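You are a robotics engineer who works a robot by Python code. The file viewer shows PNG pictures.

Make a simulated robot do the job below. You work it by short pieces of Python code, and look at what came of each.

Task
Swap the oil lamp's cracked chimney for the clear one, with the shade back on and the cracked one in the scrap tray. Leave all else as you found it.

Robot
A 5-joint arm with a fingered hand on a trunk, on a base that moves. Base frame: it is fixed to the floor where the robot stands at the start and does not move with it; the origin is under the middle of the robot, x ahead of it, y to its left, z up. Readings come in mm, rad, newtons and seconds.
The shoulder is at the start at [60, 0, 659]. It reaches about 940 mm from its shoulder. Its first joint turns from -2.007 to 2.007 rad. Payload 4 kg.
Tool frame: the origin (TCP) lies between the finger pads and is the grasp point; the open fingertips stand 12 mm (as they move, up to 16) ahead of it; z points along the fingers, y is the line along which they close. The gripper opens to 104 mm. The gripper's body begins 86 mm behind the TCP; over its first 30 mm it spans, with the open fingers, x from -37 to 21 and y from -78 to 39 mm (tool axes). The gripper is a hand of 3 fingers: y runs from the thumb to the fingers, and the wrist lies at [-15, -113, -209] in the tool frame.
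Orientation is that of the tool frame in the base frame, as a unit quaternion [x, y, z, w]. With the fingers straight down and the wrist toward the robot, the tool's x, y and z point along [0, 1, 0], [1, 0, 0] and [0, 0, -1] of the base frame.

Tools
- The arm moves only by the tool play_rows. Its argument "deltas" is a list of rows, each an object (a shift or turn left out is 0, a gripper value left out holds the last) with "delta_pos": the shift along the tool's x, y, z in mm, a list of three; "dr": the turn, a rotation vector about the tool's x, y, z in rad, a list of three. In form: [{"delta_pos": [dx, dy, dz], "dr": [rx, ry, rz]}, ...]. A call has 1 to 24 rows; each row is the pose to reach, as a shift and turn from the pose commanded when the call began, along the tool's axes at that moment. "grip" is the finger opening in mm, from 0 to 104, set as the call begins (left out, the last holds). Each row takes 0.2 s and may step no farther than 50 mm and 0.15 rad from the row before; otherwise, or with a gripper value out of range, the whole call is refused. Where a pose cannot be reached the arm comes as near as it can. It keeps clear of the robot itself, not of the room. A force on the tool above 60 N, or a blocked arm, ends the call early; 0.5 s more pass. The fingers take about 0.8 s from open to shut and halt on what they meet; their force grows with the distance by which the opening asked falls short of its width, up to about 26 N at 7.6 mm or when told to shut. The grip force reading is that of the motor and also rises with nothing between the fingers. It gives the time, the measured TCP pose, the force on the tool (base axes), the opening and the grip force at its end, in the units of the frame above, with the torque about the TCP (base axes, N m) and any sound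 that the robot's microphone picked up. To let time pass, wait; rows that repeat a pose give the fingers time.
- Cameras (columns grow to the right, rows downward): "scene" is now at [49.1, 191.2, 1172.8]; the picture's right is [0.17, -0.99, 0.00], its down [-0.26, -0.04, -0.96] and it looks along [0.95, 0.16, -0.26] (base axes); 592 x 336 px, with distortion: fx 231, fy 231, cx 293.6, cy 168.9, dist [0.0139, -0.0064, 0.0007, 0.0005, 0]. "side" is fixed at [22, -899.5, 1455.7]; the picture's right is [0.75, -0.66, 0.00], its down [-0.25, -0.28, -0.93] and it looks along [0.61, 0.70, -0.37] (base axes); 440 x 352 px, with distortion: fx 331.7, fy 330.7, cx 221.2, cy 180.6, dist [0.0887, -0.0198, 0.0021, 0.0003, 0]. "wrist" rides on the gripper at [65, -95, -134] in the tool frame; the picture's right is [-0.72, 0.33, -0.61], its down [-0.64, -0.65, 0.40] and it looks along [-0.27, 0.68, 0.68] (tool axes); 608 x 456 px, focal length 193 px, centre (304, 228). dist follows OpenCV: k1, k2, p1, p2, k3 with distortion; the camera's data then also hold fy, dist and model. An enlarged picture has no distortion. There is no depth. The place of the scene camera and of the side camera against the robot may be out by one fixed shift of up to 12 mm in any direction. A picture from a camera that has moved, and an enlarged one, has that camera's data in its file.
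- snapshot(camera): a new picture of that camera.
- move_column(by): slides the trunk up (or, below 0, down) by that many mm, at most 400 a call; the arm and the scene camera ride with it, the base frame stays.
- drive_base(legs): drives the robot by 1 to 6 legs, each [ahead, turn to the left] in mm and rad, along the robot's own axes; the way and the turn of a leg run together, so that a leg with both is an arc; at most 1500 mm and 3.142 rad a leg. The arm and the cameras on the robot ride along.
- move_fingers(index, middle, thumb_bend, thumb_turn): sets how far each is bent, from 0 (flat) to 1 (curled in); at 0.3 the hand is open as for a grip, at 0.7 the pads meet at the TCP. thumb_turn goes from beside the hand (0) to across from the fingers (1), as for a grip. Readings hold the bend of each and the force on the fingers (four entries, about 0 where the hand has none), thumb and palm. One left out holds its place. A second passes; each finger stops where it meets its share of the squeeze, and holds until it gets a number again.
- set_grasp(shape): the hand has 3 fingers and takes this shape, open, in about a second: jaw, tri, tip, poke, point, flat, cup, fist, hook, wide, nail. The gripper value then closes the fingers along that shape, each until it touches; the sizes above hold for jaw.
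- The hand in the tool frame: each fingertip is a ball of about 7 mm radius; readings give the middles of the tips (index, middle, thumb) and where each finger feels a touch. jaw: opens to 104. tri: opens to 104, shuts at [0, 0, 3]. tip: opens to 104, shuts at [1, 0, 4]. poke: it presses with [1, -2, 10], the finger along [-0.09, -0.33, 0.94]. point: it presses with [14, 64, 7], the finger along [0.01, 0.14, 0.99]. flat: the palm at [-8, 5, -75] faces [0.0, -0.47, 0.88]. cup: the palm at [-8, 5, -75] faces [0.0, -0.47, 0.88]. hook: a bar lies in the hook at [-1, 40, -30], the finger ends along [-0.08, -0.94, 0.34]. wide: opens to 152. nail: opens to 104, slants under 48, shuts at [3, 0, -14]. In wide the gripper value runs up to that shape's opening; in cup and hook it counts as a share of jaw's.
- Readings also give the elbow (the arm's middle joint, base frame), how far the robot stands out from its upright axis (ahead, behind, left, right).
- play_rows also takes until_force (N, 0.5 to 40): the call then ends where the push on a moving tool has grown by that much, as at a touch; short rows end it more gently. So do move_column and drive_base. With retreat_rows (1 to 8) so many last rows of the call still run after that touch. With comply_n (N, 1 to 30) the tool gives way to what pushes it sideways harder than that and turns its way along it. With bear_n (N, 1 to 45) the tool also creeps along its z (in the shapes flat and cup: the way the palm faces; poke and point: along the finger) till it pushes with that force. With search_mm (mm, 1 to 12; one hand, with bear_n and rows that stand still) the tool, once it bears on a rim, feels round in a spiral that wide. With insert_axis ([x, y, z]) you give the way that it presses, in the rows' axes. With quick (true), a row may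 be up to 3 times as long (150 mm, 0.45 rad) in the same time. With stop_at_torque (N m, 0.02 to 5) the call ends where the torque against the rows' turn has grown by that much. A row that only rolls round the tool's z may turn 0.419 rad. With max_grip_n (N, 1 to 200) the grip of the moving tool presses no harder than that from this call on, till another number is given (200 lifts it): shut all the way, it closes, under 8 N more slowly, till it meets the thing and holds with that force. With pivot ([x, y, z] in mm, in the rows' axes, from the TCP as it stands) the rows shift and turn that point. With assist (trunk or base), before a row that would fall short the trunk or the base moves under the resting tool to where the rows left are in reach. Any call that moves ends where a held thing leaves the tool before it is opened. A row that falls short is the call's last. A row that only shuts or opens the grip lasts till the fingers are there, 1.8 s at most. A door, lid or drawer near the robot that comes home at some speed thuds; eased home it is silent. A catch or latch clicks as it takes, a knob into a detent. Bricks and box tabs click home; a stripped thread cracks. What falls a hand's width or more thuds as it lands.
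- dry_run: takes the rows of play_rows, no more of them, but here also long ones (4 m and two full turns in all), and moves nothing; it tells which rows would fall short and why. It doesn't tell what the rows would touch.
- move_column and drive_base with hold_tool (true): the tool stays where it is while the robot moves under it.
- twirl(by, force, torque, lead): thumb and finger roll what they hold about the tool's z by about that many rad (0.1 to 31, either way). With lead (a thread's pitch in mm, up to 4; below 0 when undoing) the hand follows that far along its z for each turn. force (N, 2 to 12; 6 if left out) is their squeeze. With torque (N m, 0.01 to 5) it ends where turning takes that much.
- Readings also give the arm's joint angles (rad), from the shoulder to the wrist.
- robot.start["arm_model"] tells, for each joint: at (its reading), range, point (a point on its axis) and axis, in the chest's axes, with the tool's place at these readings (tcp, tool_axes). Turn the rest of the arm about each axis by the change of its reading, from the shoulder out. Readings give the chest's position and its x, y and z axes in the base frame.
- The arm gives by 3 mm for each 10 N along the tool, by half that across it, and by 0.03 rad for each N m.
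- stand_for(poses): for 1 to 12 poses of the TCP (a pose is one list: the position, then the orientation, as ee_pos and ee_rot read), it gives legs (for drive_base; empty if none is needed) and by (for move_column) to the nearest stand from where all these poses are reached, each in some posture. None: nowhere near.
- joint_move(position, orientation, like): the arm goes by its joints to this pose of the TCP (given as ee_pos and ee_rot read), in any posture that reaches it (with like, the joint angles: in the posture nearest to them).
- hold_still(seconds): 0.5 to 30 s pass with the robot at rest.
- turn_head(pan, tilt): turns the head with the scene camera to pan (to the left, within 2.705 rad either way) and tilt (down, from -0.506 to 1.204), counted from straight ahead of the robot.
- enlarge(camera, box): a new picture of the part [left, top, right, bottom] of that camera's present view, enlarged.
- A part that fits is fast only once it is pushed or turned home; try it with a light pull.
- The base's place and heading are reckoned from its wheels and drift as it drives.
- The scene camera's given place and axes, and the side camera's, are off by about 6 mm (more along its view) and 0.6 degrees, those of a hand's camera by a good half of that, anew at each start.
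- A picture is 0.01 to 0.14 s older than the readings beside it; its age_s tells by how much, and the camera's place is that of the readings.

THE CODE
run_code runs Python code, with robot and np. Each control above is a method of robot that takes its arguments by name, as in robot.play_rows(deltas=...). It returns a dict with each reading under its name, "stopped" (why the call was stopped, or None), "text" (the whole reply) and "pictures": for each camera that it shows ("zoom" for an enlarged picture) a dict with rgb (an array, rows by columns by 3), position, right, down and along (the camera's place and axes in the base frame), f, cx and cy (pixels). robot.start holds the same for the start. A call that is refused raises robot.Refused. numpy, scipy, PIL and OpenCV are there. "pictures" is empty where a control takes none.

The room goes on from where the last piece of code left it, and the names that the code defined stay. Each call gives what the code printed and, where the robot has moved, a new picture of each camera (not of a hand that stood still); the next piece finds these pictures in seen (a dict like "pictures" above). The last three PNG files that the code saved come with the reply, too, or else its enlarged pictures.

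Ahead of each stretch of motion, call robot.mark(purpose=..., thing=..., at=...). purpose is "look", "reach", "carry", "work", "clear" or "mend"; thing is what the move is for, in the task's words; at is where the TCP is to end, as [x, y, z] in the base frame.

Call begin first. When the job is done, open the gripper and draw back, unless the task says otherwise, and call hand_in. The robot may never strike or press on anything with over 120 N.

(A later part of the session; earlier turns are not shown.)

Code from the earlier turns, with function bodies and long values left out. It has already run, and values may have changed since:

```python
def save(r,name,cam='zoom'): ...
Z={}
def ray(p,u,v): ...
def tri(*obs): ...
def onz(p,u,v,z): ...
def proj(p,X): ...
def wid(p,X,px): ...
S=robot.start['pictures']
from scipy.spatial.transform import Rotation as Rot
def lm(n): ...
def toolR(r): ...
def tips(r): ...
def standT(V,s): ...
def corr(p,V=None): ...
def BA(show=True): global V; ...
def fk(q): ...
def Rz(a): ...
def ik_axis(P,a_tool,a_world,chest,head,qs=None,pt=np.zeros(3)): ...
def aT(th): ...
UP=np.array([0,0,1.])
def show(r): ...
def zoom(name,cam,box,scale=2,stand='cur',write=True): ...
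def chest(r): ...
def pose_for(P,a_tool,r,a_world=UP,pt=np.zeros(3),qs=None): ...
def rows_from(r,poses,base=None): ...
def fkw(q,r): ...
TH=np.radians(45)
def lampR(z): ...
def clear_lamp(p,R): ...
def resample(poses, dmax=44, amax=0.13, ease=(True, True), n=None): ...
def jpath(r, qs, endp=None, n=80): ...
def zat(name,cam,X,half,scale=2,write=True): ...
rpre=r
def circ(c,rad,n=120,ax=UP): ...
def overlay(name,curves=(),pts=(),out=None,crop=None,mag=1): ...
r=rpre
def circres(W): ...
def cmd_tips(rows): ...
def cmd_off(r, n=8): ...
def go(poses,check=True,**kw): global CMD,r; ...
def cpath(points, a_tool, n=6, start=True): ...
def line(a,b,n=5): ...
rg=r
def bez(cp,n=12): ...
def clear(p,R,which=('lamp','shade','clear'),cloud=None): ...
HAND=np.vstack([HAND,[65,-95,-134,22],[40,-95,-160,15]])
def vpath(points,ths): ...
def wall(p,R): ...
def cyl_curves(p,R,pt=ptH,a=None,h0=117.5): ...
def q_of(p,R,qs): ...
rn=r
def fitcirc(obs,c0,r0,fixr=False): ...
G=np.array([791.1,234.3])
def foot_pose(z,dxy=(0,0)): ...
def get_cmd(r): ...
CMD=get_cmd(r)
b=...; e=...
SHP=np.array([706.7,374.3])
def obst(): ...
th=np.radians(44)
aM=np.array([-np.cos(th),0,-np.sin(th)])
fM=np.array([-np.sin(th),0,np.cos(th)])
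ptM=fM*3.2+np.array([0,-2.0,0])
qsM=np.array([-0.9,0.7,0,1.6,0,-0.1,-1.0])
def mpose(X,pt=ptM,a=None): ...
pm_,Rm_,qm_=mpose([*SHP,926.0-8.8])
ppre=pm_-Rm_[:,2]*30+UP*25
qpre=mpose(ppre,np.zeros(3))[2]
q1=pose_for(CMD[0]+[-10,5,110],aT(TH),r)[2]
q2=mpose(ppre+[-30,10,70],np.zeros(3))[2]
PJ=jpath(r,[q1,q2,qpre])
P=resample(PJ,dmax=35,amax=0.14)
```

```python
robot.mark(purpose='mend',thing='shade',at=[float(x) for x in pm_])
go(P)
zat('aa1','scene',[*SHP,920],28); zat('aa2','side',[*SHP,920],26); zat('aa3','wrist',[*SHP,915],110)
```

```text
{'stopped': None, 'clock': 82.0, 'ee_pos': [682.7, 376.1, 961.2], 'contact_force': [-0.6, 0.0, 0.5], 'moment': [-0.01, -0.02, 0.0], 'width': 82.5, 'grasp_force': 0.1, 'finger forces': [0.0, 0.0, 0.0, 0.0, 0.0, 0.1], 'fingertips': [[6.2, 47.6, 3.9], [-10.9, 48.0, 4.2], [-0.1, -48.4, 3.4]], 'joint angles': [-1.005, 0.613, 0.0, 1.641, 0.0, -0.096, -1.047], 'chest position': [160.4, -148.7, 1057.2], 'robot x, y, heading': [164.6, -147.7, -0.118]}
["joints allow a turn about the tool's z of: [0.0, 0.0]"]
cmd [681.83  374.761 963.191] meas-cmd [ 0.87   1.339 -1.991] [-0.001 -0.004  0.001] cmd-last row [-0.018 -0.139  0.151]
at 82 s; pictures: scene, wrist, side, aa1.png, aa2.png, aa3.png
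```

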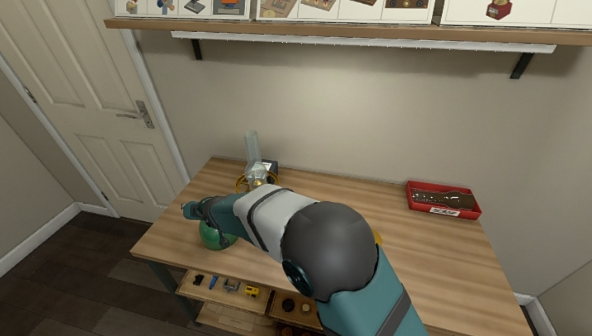

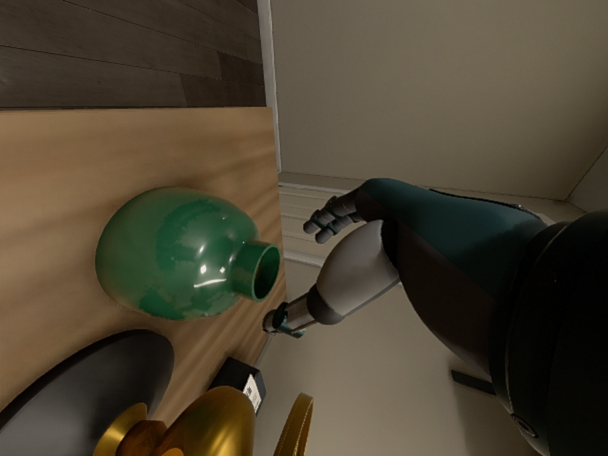

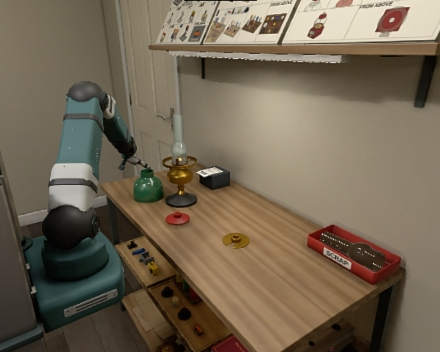

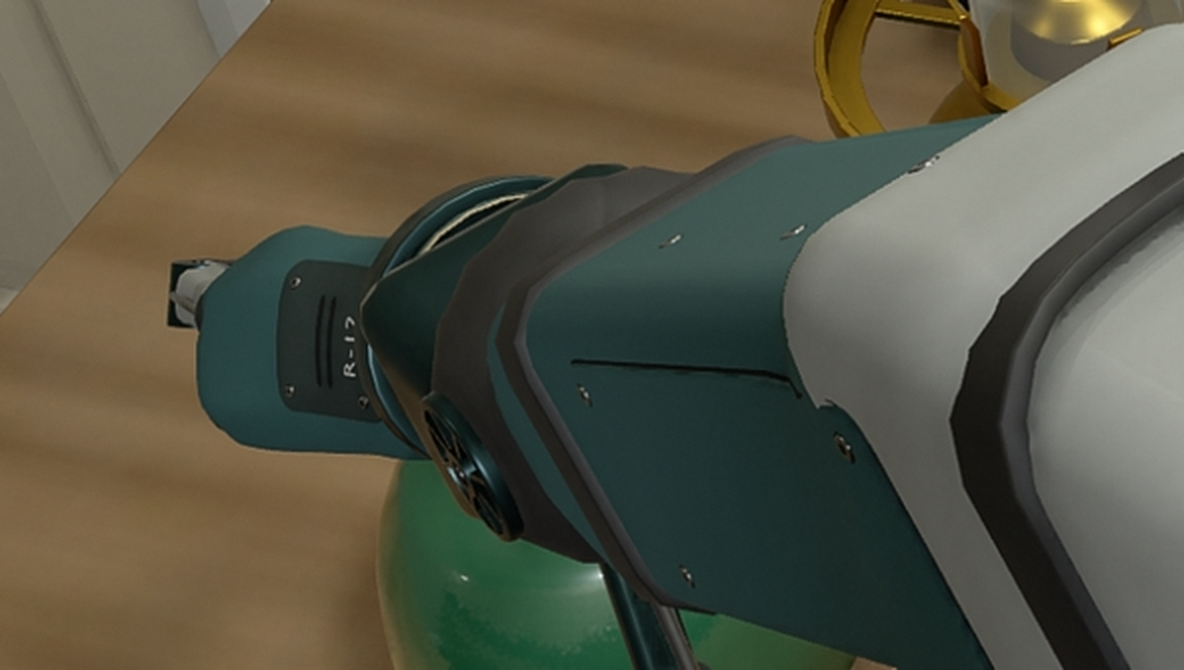

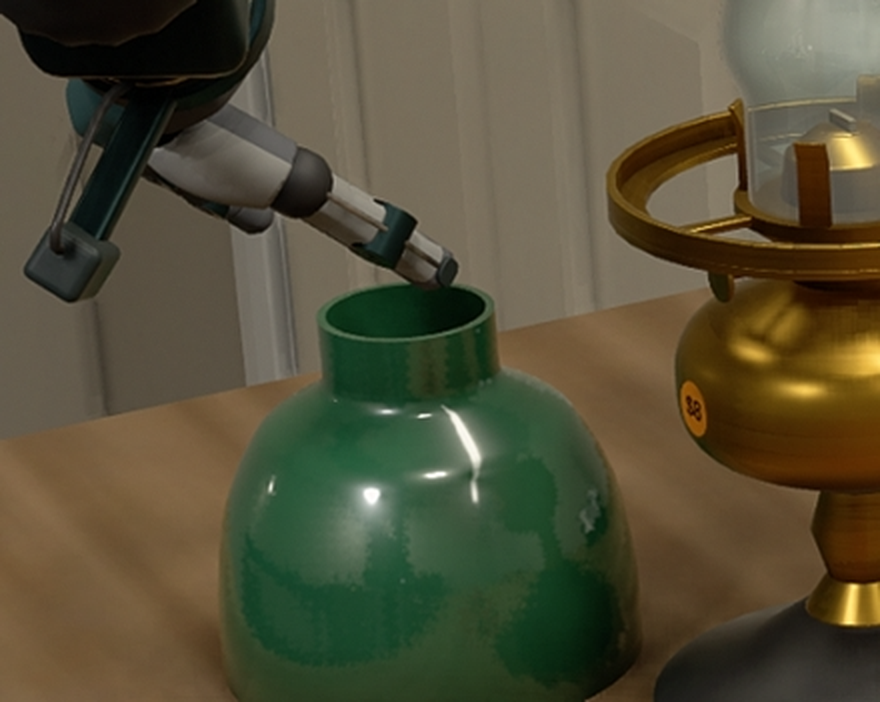

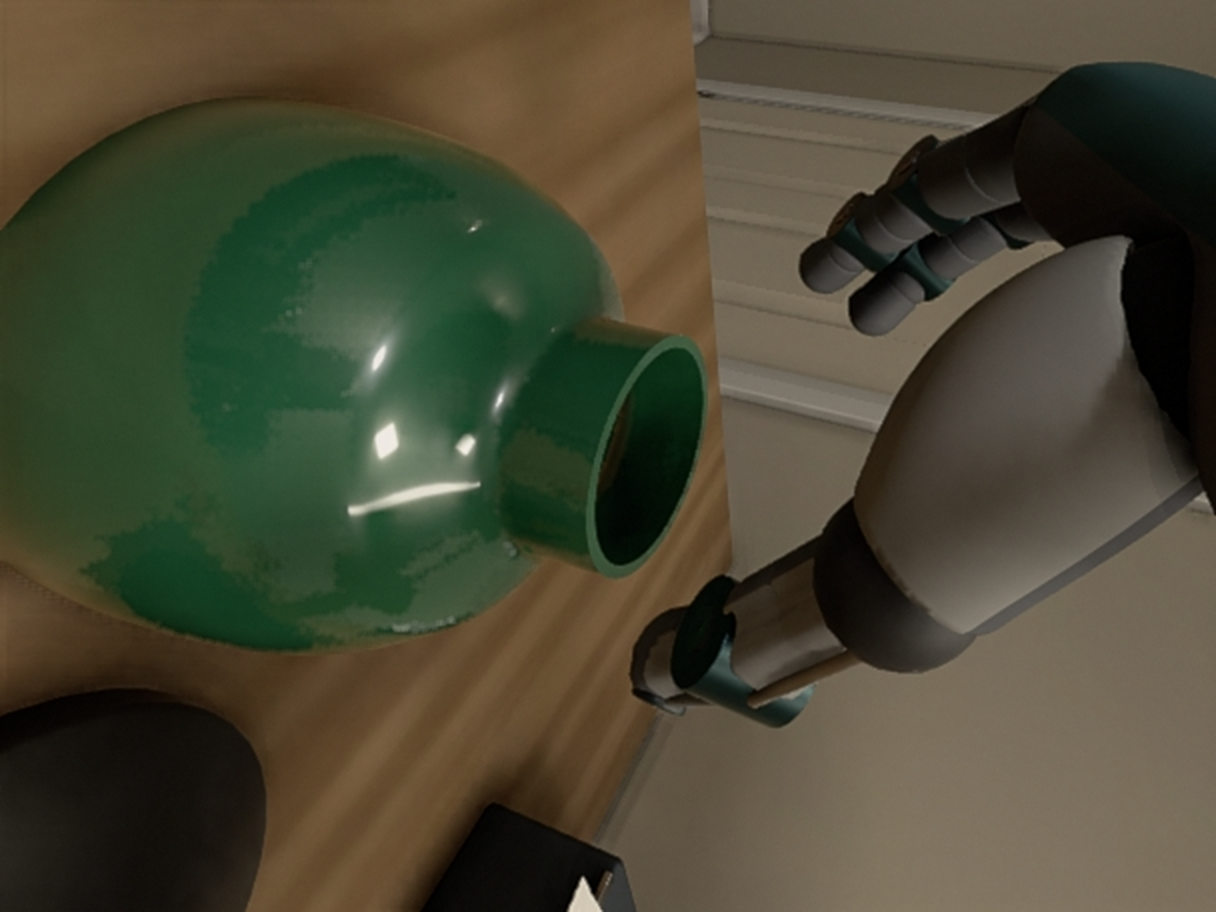

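```python
c3,e=fitcirc([('aa3',[(680,336),(707,395),(612,577),(586,520),(612,405),(675,515),(645,353)]),('aa2',[(317,318),(495,304),(400,342),(395,284)])],[707,374,926],29.1); print(c3,e)
c4,e=fitcirc([('aa3',[(680,336),(707,395),(612,577),(586,520),(612,405),(675,515),(645,353)])],[707,374,926],29.1,True); print(c4,e)
print(proj(corr(Z['aa3']),tips(r)),proj(corr(Z['aa2']),tips(r)))
```

```text
[710.906 383.32  922.751  30.239] [-0.6 -1.6 -1.   0.8 -0.4 -0.5 -1.   2.8  1.3 -0.1  2.4  0.6]
[703.534 378.513 926.771  29.1  ] [ 0.6 -0.7 -0.2  0.7 -0.5  0.3 -0.7  0. ]
[[816.295 277.907]
 [863.614 318.909]
 [669.414 667.022]] [[250.238 215.442]
 [277.022 172.964]
 [423.408 265.918]]
at 82 s; pictures: none, as the robot has not moved
```

```python
def camtool(p,rr):
    A=np.c_[p['right'],p['down'],p['along']]; return toolR(rr).T@(p['position']-np.array(rr['ee_pos'])), Rot.from_matrix(toolR(rr).T@A).as_rotvec()
print('start',camtool(S['wrist'],robot.start)); print('r3',camtool(Z['r3'],rpre)); print('n6',camtool(Z['n6'],rn)); print('aa3',camtool(Z['aa3'],r))
print('side rim',onz(corr(Z['aa2']),406,313,925.7), 'before',onz(corr(Z['o1']),574,308,925.7))
zoom('ab1','scene',[170,180,290,260]); zoom('ab2','wrist',[80,160,320,340])
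overlay('ab2',[circ([*SHP,925.7],29.1,240),circ([*SHP,801],72,400),circ([*G,812],72,400),circ([*G,991],77,400)],tips(r))
overlay('ab1',[circ([*SHP,801],72,400)])
```

```text
start (array([  65.491,  -95.653, -132.335]), array([-0.678,  0.838,  2.345]))
r3 (array([  65.363,  -95.942, -132.55 ]), array([-0.678,  0.84 ,  2.347]))
n6 (array([  63.681,  -95.84 , -134.153]), array([-0.677,  0.835,  2.343]))
aa3 (array([  65.558,  -94.321, -135.921]), array([-0.678,  0.836,  2.346]))
side rim [706.  374.  925.7] before [706.9 375.2 925.7]
at 82 s; pictures: ab2.png, ab2_o.png, ab1_o.png
```

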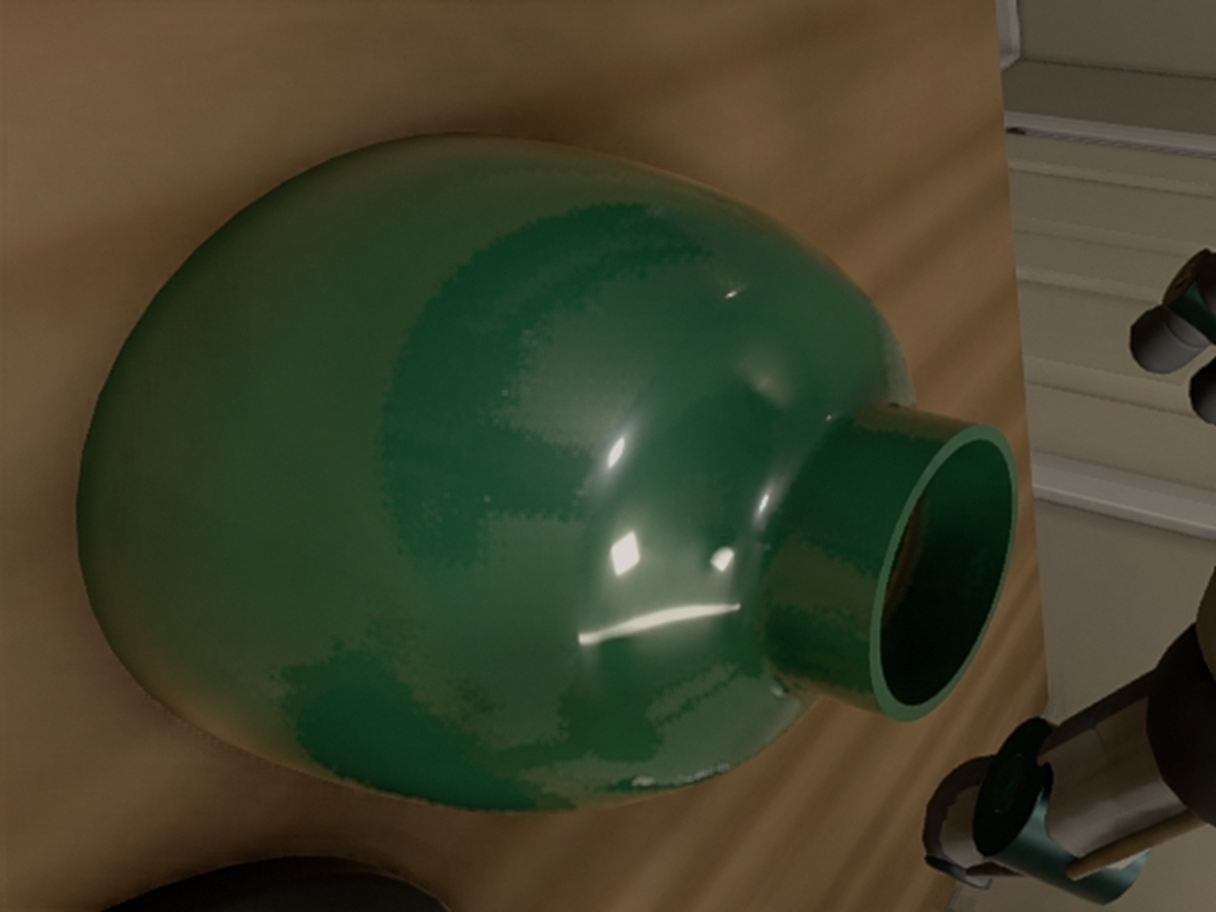

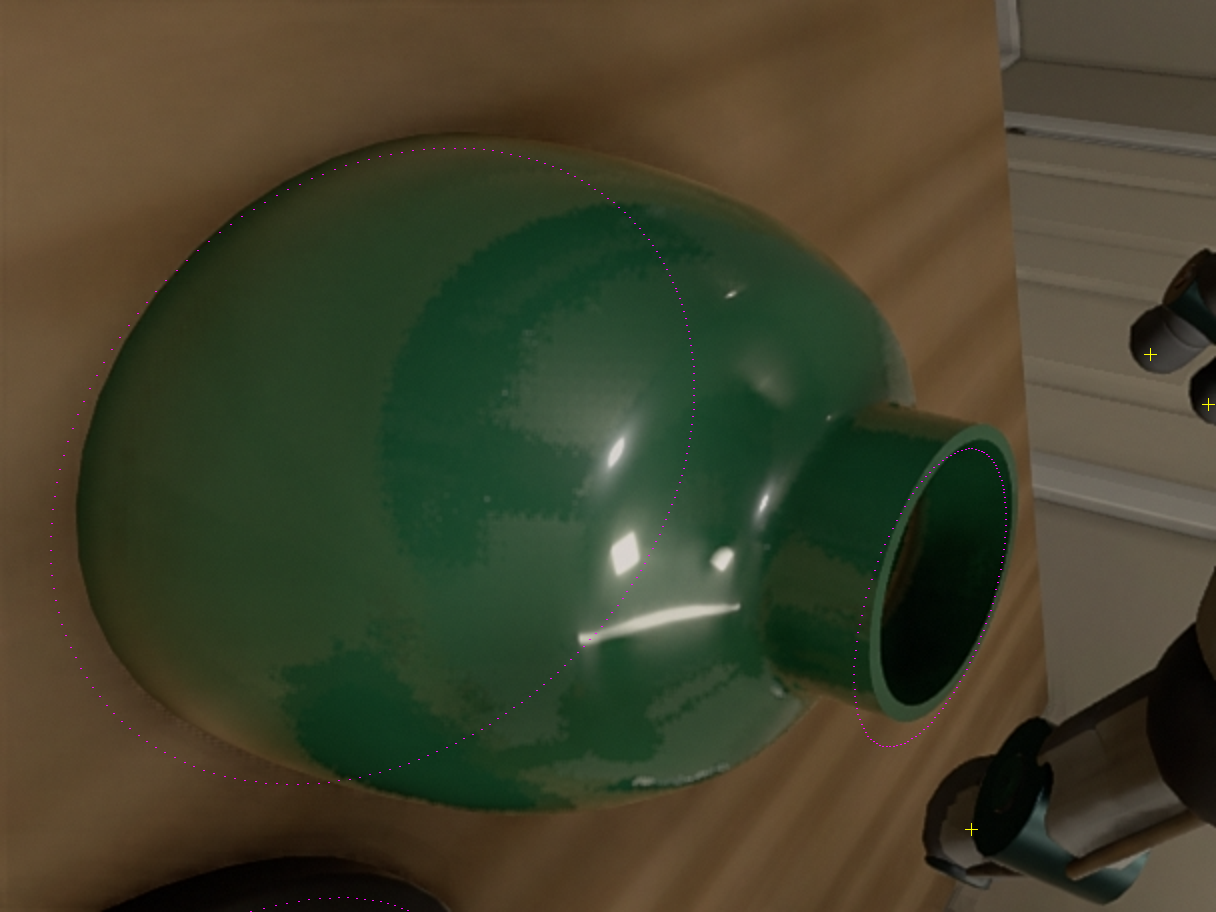

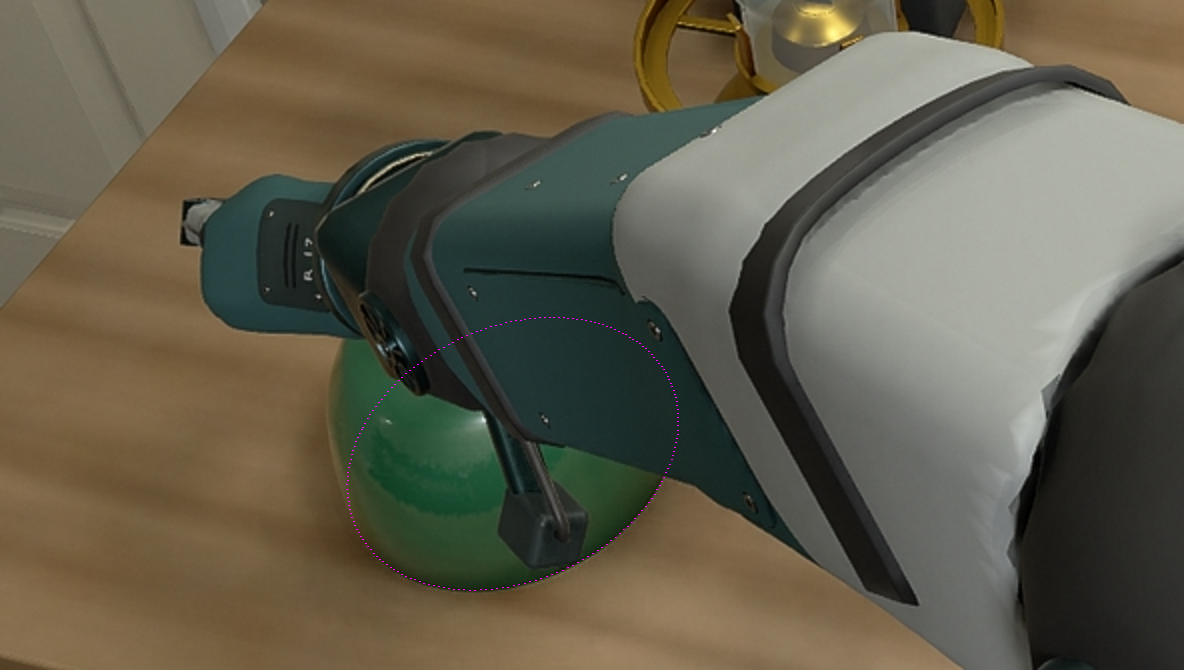

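```python
cT,_=camtool(Z['r3'],rpre); AT=toolR(rpre).T@np.c_[Z['r3']['right'],Z['r3']['down'],Z['r3']['along']]
def attach(name,pose):
    q=dict(Z[name]); p,R=pose; A=R@AT; q.update(position=p+R@cT,right=A[:,0],down=A[:,1],along=A[:,2]); Z[name+'c']=q; return name+'c'
k=attach('aa3',CMD)
print(proj(corr(Z[k]),CMD[0]+np.array(r['fingertips'])@CMD[1].T))
E=[(680,336),(707,395),(612,577),(586,520),(612,405),(675,515),(645,353)]
print(fitcirc([(k,E)],[707,374,926],29.1,True))
print('true tcp by camera place',Z['aa3']['position']-CMD[1]@np.array([65,-95,-134]),CMD[0],r['ee_pos'])
print('side view tips: pred from cmd',proj(corr(Z['aa2']),CMD[0]+np.array(r['fingertips'])@CMD[1].T))
for nm,rr in (('r3',rpre),('n6',rn),('u3',rg)): print(nm,Z[nm]['position']-toolR(rr)@np.array([65,-95,-134]),rr['ee_pos'])
```

```text
[[825.487 269.518]
 [872.967 310.9  ]
 [682.556 658.351]]
(array([705.231, 376.38 , 926.218,  29.1  ]), array([ 0.4, -0.9, -0.3,  0.4, -0.1,  0.8, -0.3,  0. ]))
true tcp by camera place [680.846 376.518 961.762] [681.83  374.761 963.191] [682.7, 376.1, 961.2]
side view tips: pred from cmd [[249.313 211.157]
 [276.316 168.739]
 [422.491 262.069]]
r3 [ 783.433  184.988 1154.834] [784.0, 183.5, 1155.6]
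n6 [912.337 -27.376 919.728] [913.2, -27.7, 921.0]
u3 [ 791.727  234.48  1103.779] [792.9, 234.0, 1104.0]
at 82 s; pictures: none, as the robot has not moved
```

```python
pm_,Rm_,qm_=mpose([705.6,375.8,926.0-8.3])
PA=[CMD]+[mpose(X,np.zeros(3))[:2] for X in line(CMD[0],pm_,4)]
P=resample(PA,dmax=13)
robot.mark(purpose='reach',thing='shade',at=[float(x) for x in pm_])
go(P)
zat('ac2','side',[*SHP,920],22); zat('ac3','wrist',[*SHP,915],80)
```

```text
{'stopped': None, 'clock': 83.5, 'ee_pos': [702.5, 377.2, 916.4], 'contact_force': [0.4, -0.5, 0.4], 'moment': [0.02, 0.0, -0.03], 'width': 82.5, 'grasp_force': 0.0, 'finger forces': [0.0, 0.0, 0.0, 0.1, 0.0, 0.0], 'fingertips': [[6.2, 47.6, 3.9], [-10.9, 48.0, 4.2], [-0.1, -48.4, 3.4]], 'joint angles': [-0.984, 0.73, 0.0, 1.585, 0.0, -0.152, -1.047], 'chest position': [160.5, -148.6, 1057.2], 'robot x, y, heading': [164.6, -147.7, -0.118]}
["joints allow a turn about the tool's z of: [0.0, 0.0]"]
cmd [702.329 377.554 917.691] meas-cmd [ 0.171 -0.354 -1.291] [-0.004 -0.001  0.002] cmd-last row [ 0.041 -0.054 -0.009]
at 83 s; pictures: scene, wrist, side, ac2.png, ac3.png
```

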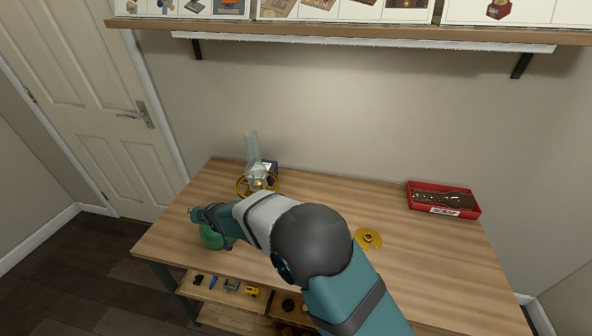

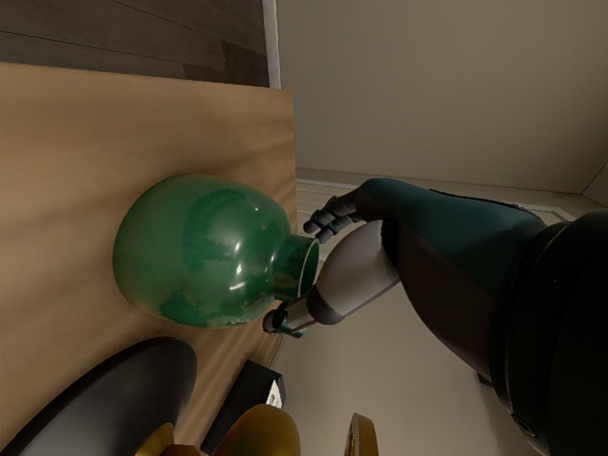

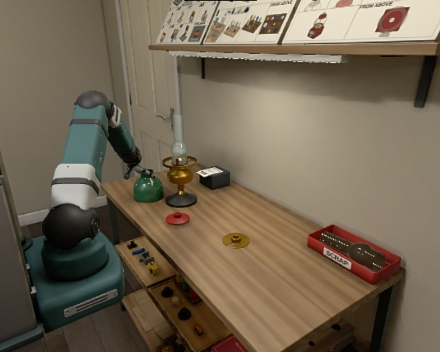

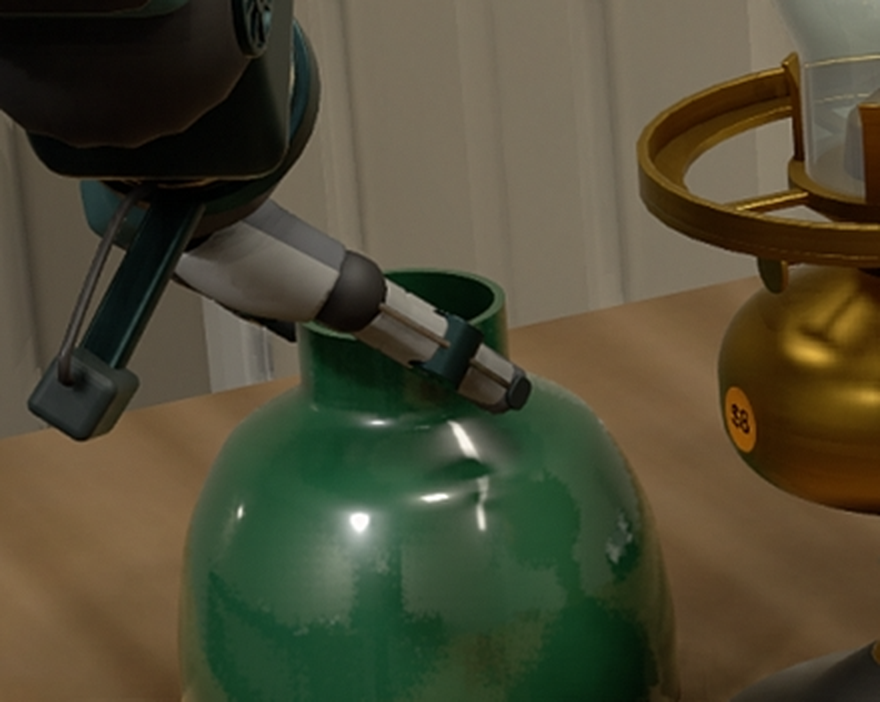

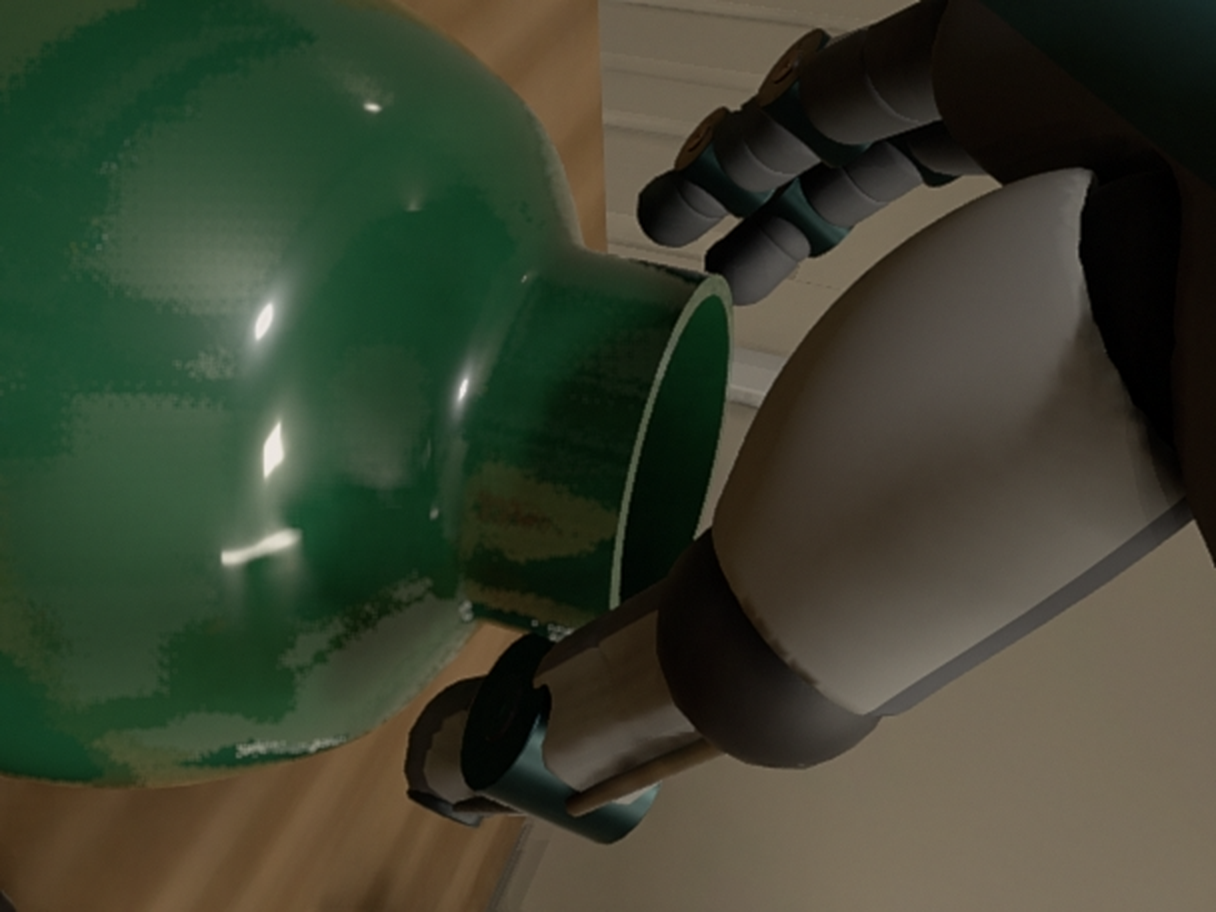

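```python
k=attach('ac3',CMD)
c5,e=fitcirc([(k,[(714,275),(734,315),(722,440),(700,530),(610,590),(631,440),(672,326)])],[706,376,926],29.1,True); print(c5,e)
dz=c5[2]-CMD[0][2]; loc=CMD[1].T@(np.array([*c5[:2],CMD[0][2]])-CMD[0]); print('rim above tcp',dz,'fwd',loc@fM,'y',loc[1])
assert 6.5<dz<11 and abs(loc@fM-3.2)<3.5 and abs(loc[1]+2)<4
go([CMD],check=False,grip=0,max_grip_n=15); rs2=r
zat('ad2','side',[*SHP,880],30); zat('ad3','wrist',[*SHP,880],120)
```

```text
[701.215 372.943 928.162  29.1  ] [ 1.1 -1.9 -0.8  0.3  1.5 -3.4 -1.3  0. ]
rim above tcp 10.471335309713027 fwd -1.3838652986253797 y -4.537329316585489
Traceback (most recent call last):
  File "code62", line 5, in <module>
    assert 6.5<dz<11 and abs(loc@fM-3.2)<3.5 and abs(loc[1]+2)<4
           ^^^^^^^^^^^^^^^^^^^^^^^^^^^^^^^^^^^^^^^^^^^^^^^^^^^^^
AssertionError
at 83 s; pictures: none, as the robot has not moved
```

```python
zoom('ae3','wrist',[100,160,340,340],write=False); k2=attach('ae3',CMD)
cur=[circ([705.6,375.8,926.0],29.1,300),circ([705.6,375.8,903.0],29.1,300),circ([705.6,375.8,801],72,500)]
T_=CMD[0]+np.array(r['fingertips'])@CMD[1].T
overlay(k,cur,T_,out='o_a',crop=(400,150,850,850),mag=2); overlay(k2,cur,T_,out='o_b'); overlay('ac2',cur,T_,out='o_c',crop=(260,230,580,460),mag=3)
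```

```text
at 83 s; pictures: o_a.png, o_b.png, o_c.png
```

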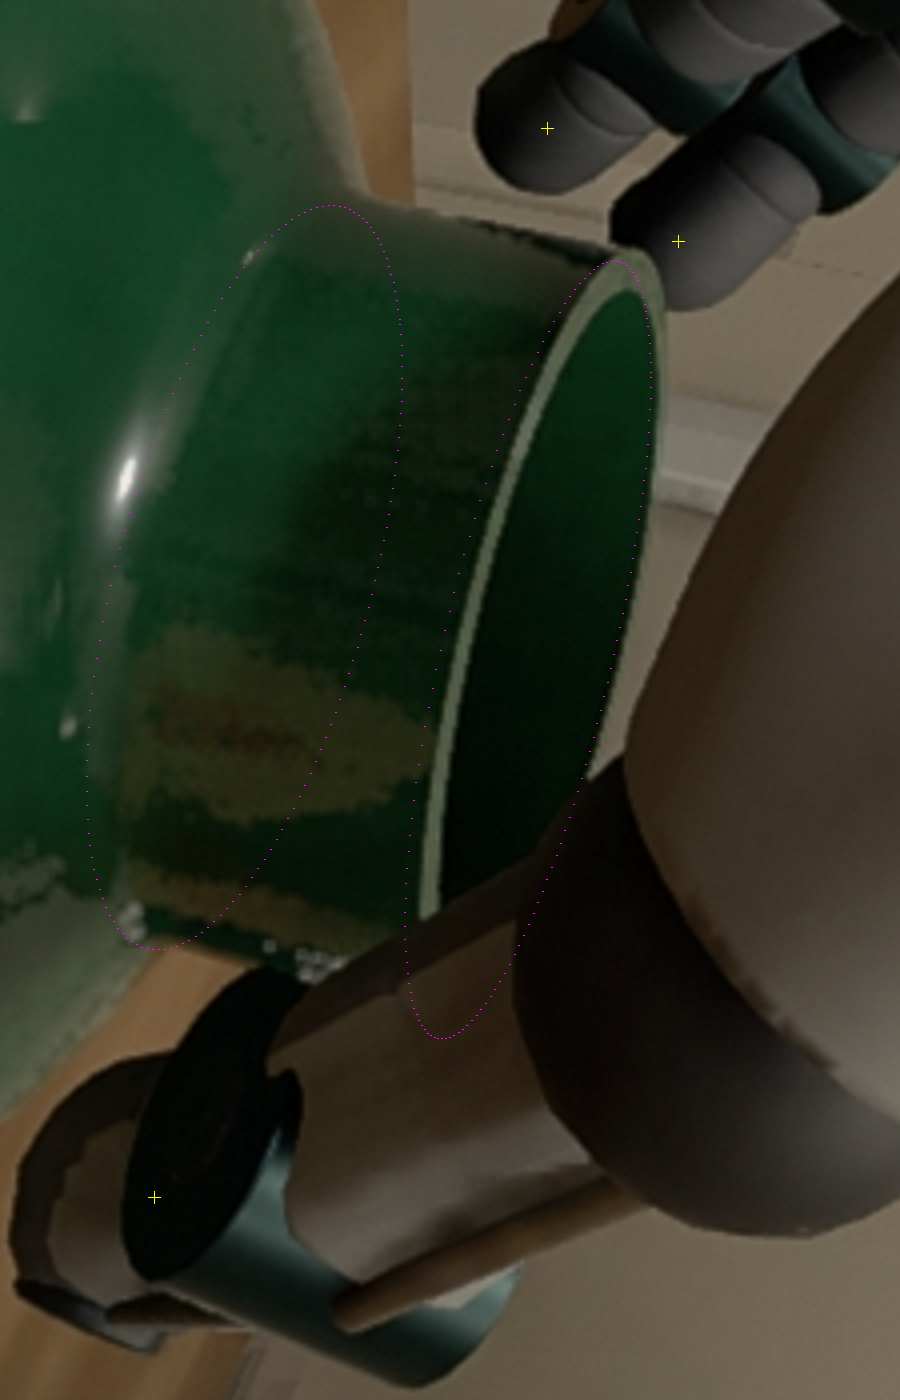

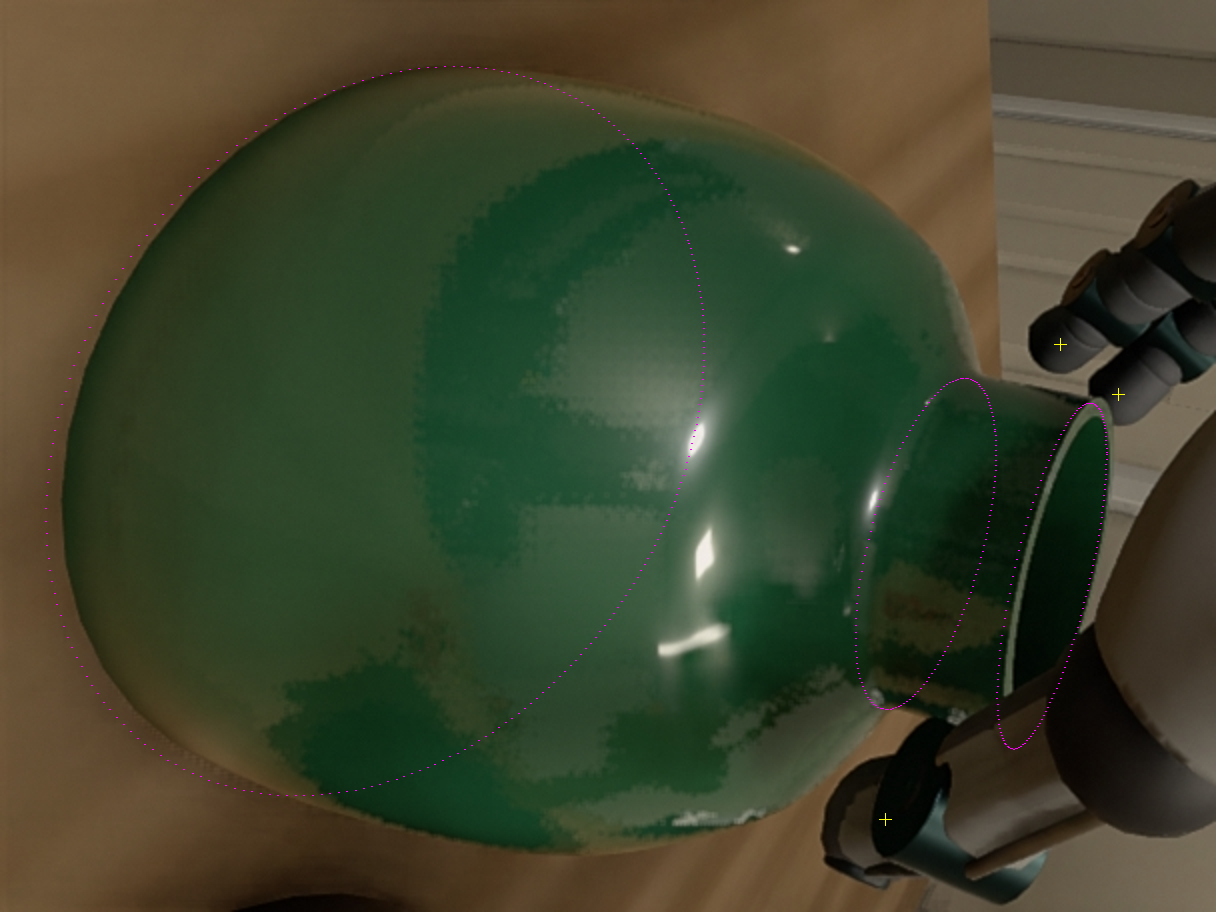

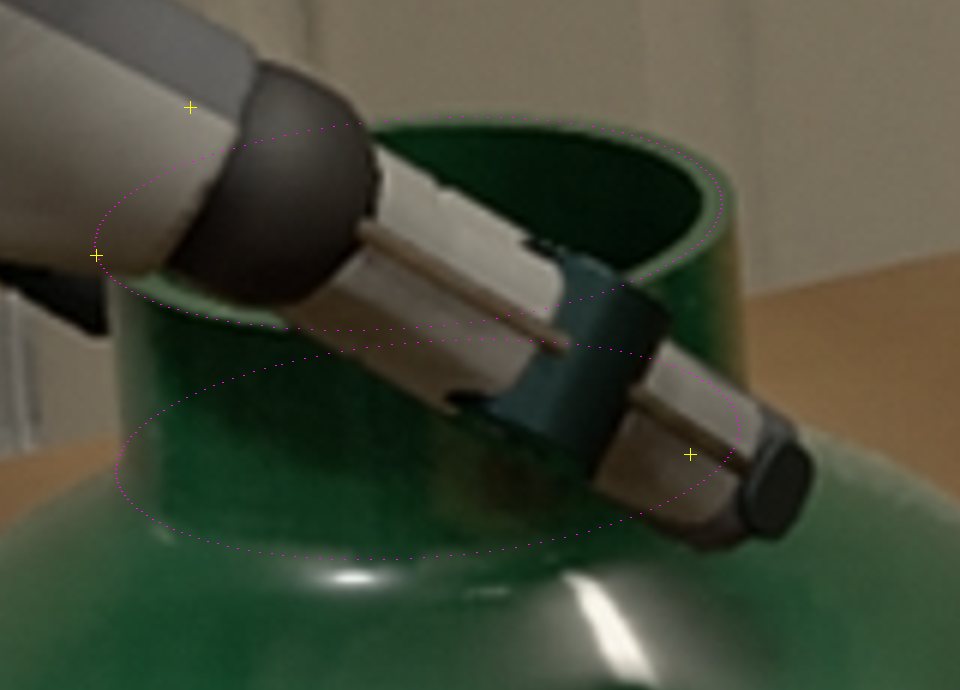

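```python
go([CMD],check=False,grip=0,max_grip_n=15); rs2=r
zat('ad2','side',[*SHP,880],30); zoom('ad3','wrist',[100,160,340,340])
```

```text
{'stopped': None, 'clock': 85.3, 'ee_pos': [702.2, 376.7, 916.2], 'contact_force': [0.0, -0.8, -0.3], 'moment': [-0.01, 0.02, -0.01], 'width': 51.3, 'grasp_force': 14.7, 'finger forces': [8.7, 5.1, 0.0, 0.0, 14.3, 0.0], 'fingertips': [[5.8, 31.7, 4.7], [-10.5, 31.0, 3.6], [-0.5, -36.3, 3.4]], 'joint angles': [-0.984, 0.73, 0.0, 1.587, 0.0, -0.154, -1.049], 'chest position': [160.4, -148.7, 1057.2], 'robot x, y, heading': [164.6, -147.7, -0.118]}
['mean force: [-0.11, -0.28, -0.09]', 'touch: [[5.8, 27.2, 3.3], [-10.9, 27.4, 4.1], [0.0, -31.6, 3.3]]', "joints allow a turn about the tool's z of: [0.0, 0.0]"]
cmd [702.246 377.513 917.691] meas-cmd [-0.046 -0.813 -1.491] [-0.004 -0.001  0.002] cmd-last row [-0.083 -0.042  0.   ]
at 85 s; pictures: scene, wrist, side, ad2.png, ad3.png
```

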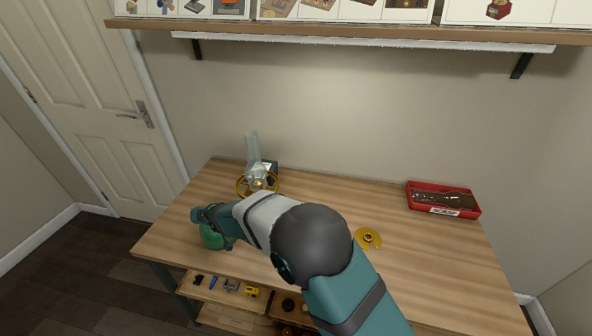

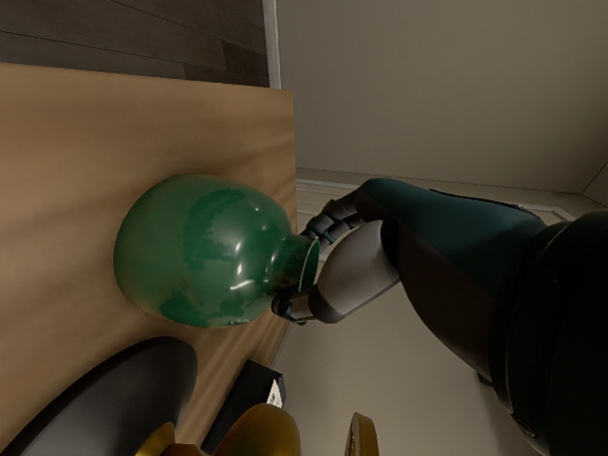

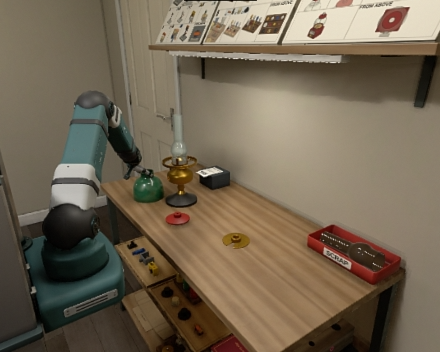

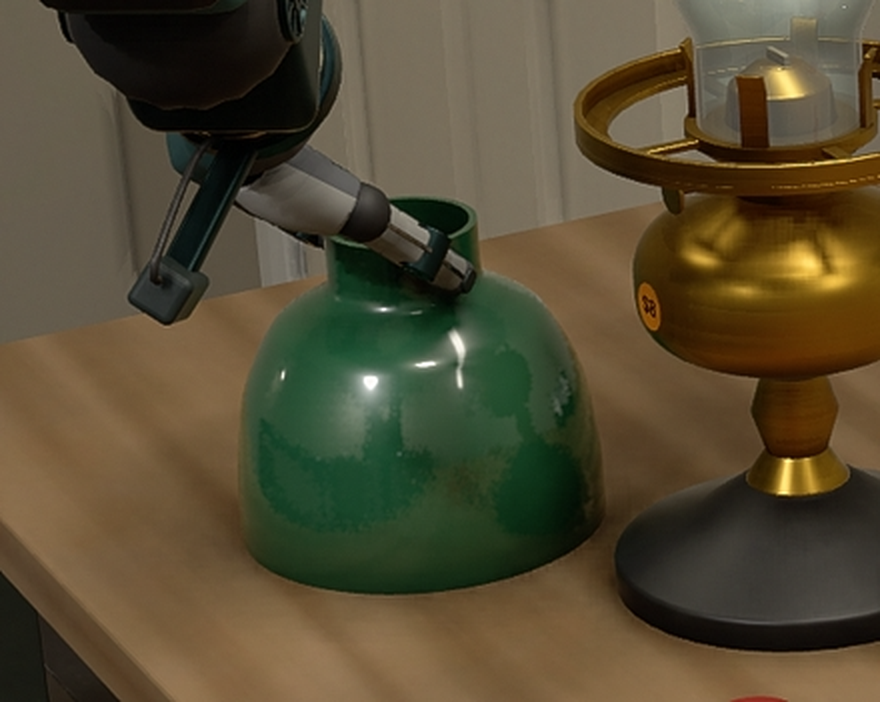

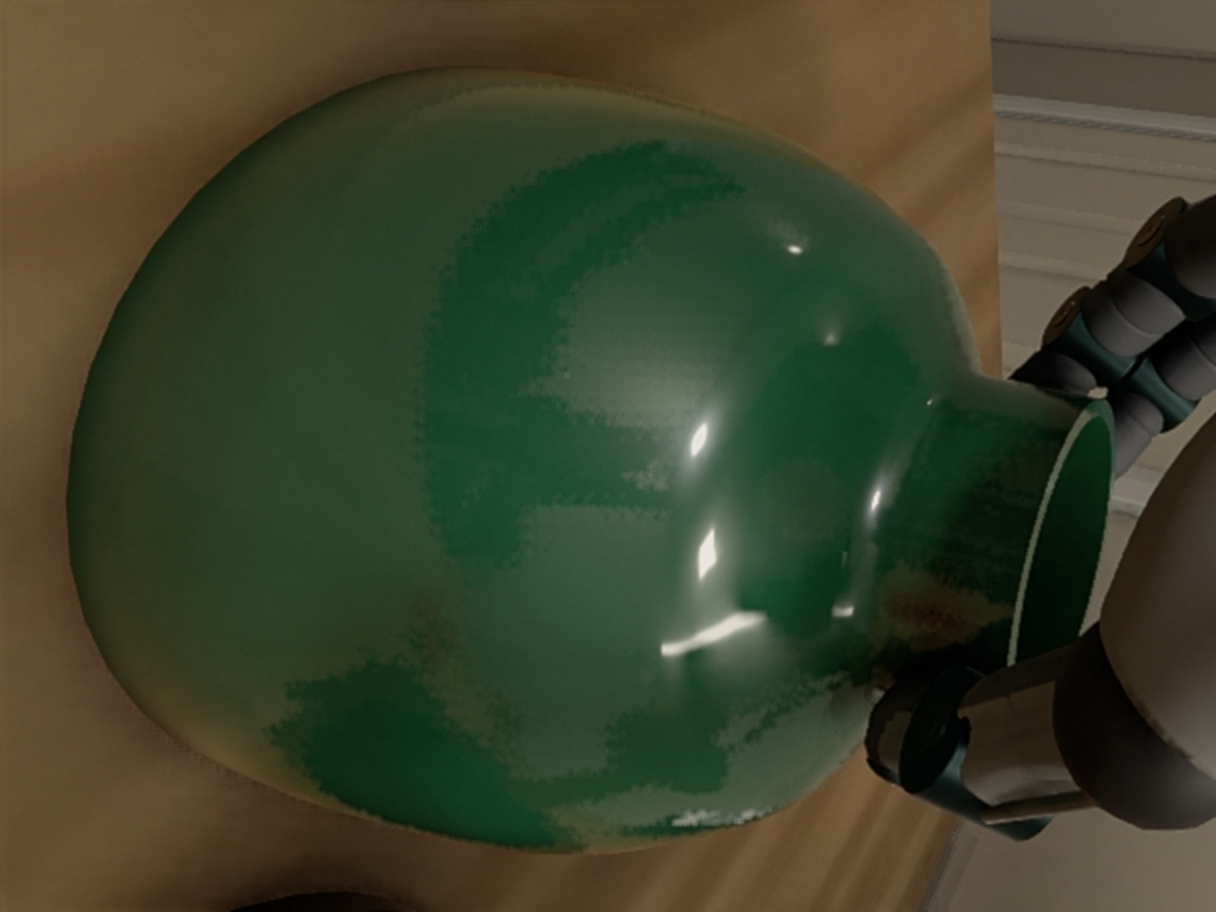

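```python
ptS=fM*3.6+np.array([0,-2.3,0]); HS=116.5
e1=np.array([0,1,0.]); 
CS=np.array([[*(ptS+aM*(h-HS)+rad*(np.cos(t)*e1+np.sin(t)*fM)),0] for h,rad in ((0,72),(25,71.5),(50,69),(75,61)) for t in np.linspace(0,2*np.pi,48)])
a=np.array([705.8,375.4,CMD[0][2]]); b_=np.array([686,407.])
pts=bez([a,a+[-4,7,30],[*b_,985],[*b_,1080]],8)+bez([[*b_,1080],[*b_,1330],[*(0.75*G+0.25*b_),1420],[*G,1370],[*G,1300]],18)+line([*G,1300],[*G,1226],3)
PA=[CMD]+[mpose(X,ptS)[:2] for X in pts]
P=resample(PA,dmax=38)
for p,R in P: print(p.round(),clear(p,R,('lamp',)),clear(p,R,('lamp',),CS))
print(len(P))
assert len(P)<=24 and min(clear(p,R,('lamp',),CS)[0] for p,R in P[1:])>20
robot.mark(purpose='carry',thing='shade',at=[788.,237.,1101.])
go(P)
zat('ba1','scene',[*G,1160],40); zat('ba2','side',[*G,1130],42); zat('ba3','wrist',[*G,1170],120)
```

```text
[700. 381. 930.] [52] [25]
[695. 390. 955.] [50] [43]
[688. 400. 990.] [55] [61]
[ 684.  406. 1027.] [69] [55]
[ 682.  408. 1065.] [93] [53]
[ 683.  408. 1102.] [115] [52]
[ 684.  406. 1140.] [118] [58]
[ 687.  401. 1177.] [113] [81]
[ 692.  393. 1214.] [106] [85]
[ 699.  382. 1249.] [107] [77]
[ 708.  368. 1283.] [115] [60]
[ 719.  350. 1314.] [129] [40]
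[ 733.  327. 1340.] [145] [36]
[ 749.  300. 1360.] [158] [53]
[ 769.  268. 1363.] [161] [58]
[ 783.  244. 1340.] [140] [53]
[ 788.  237. 1303.] [104] [50]
[ 788.  237. 1266.] [70] [48]
[ 788.  237. 1239.] [48] [40]
[ 788.  237. 1226.] [38] [40]
20
{'stopped': None, 'clock': 89.8, 'ee_pos': [789.0, 237.8, 1226.6], 'contact_force': [0.8, -0.9, -3.4], 'moment': [0.01, 0.04, 0.03], 'width': 51.0, 'grasp_force': 15.0, 'finger forces': [8.4, 5.4, 0.0, 0.1, 13.9, 0.0], 'fingertips': [[5.8, 31.7, 4.7], [-11.1, 31.6, 3.4], [-0.5, -36.3, 3.4]], 'joint angles': [-0.756, 0.368, 0.0, 1.243, 0.0, 0.548, -1.044], 'chest position': [160.6, -148.7, 1057.2], 'robot x, y, heading': [164.6, -147.7, -0.118]}
['touch: [[5.9, 27.1, 4.9], [-10.7, 26.6, 4.3], [0.1, -31.1, 3.1]]', "joints allow a turn about the tool's z of: [0.0, 0.0]"]
cmd [ 788.075  237.242 1225.816] meas-cmd [0.925 0.558 0.784] [-0.001 -0.001 -0.002] cmd-last row [ 0.133  0.065 -0.184]
at 90 s; pictures: scene, wrist, side, ba1.png, ba2.png, ba3.png
```

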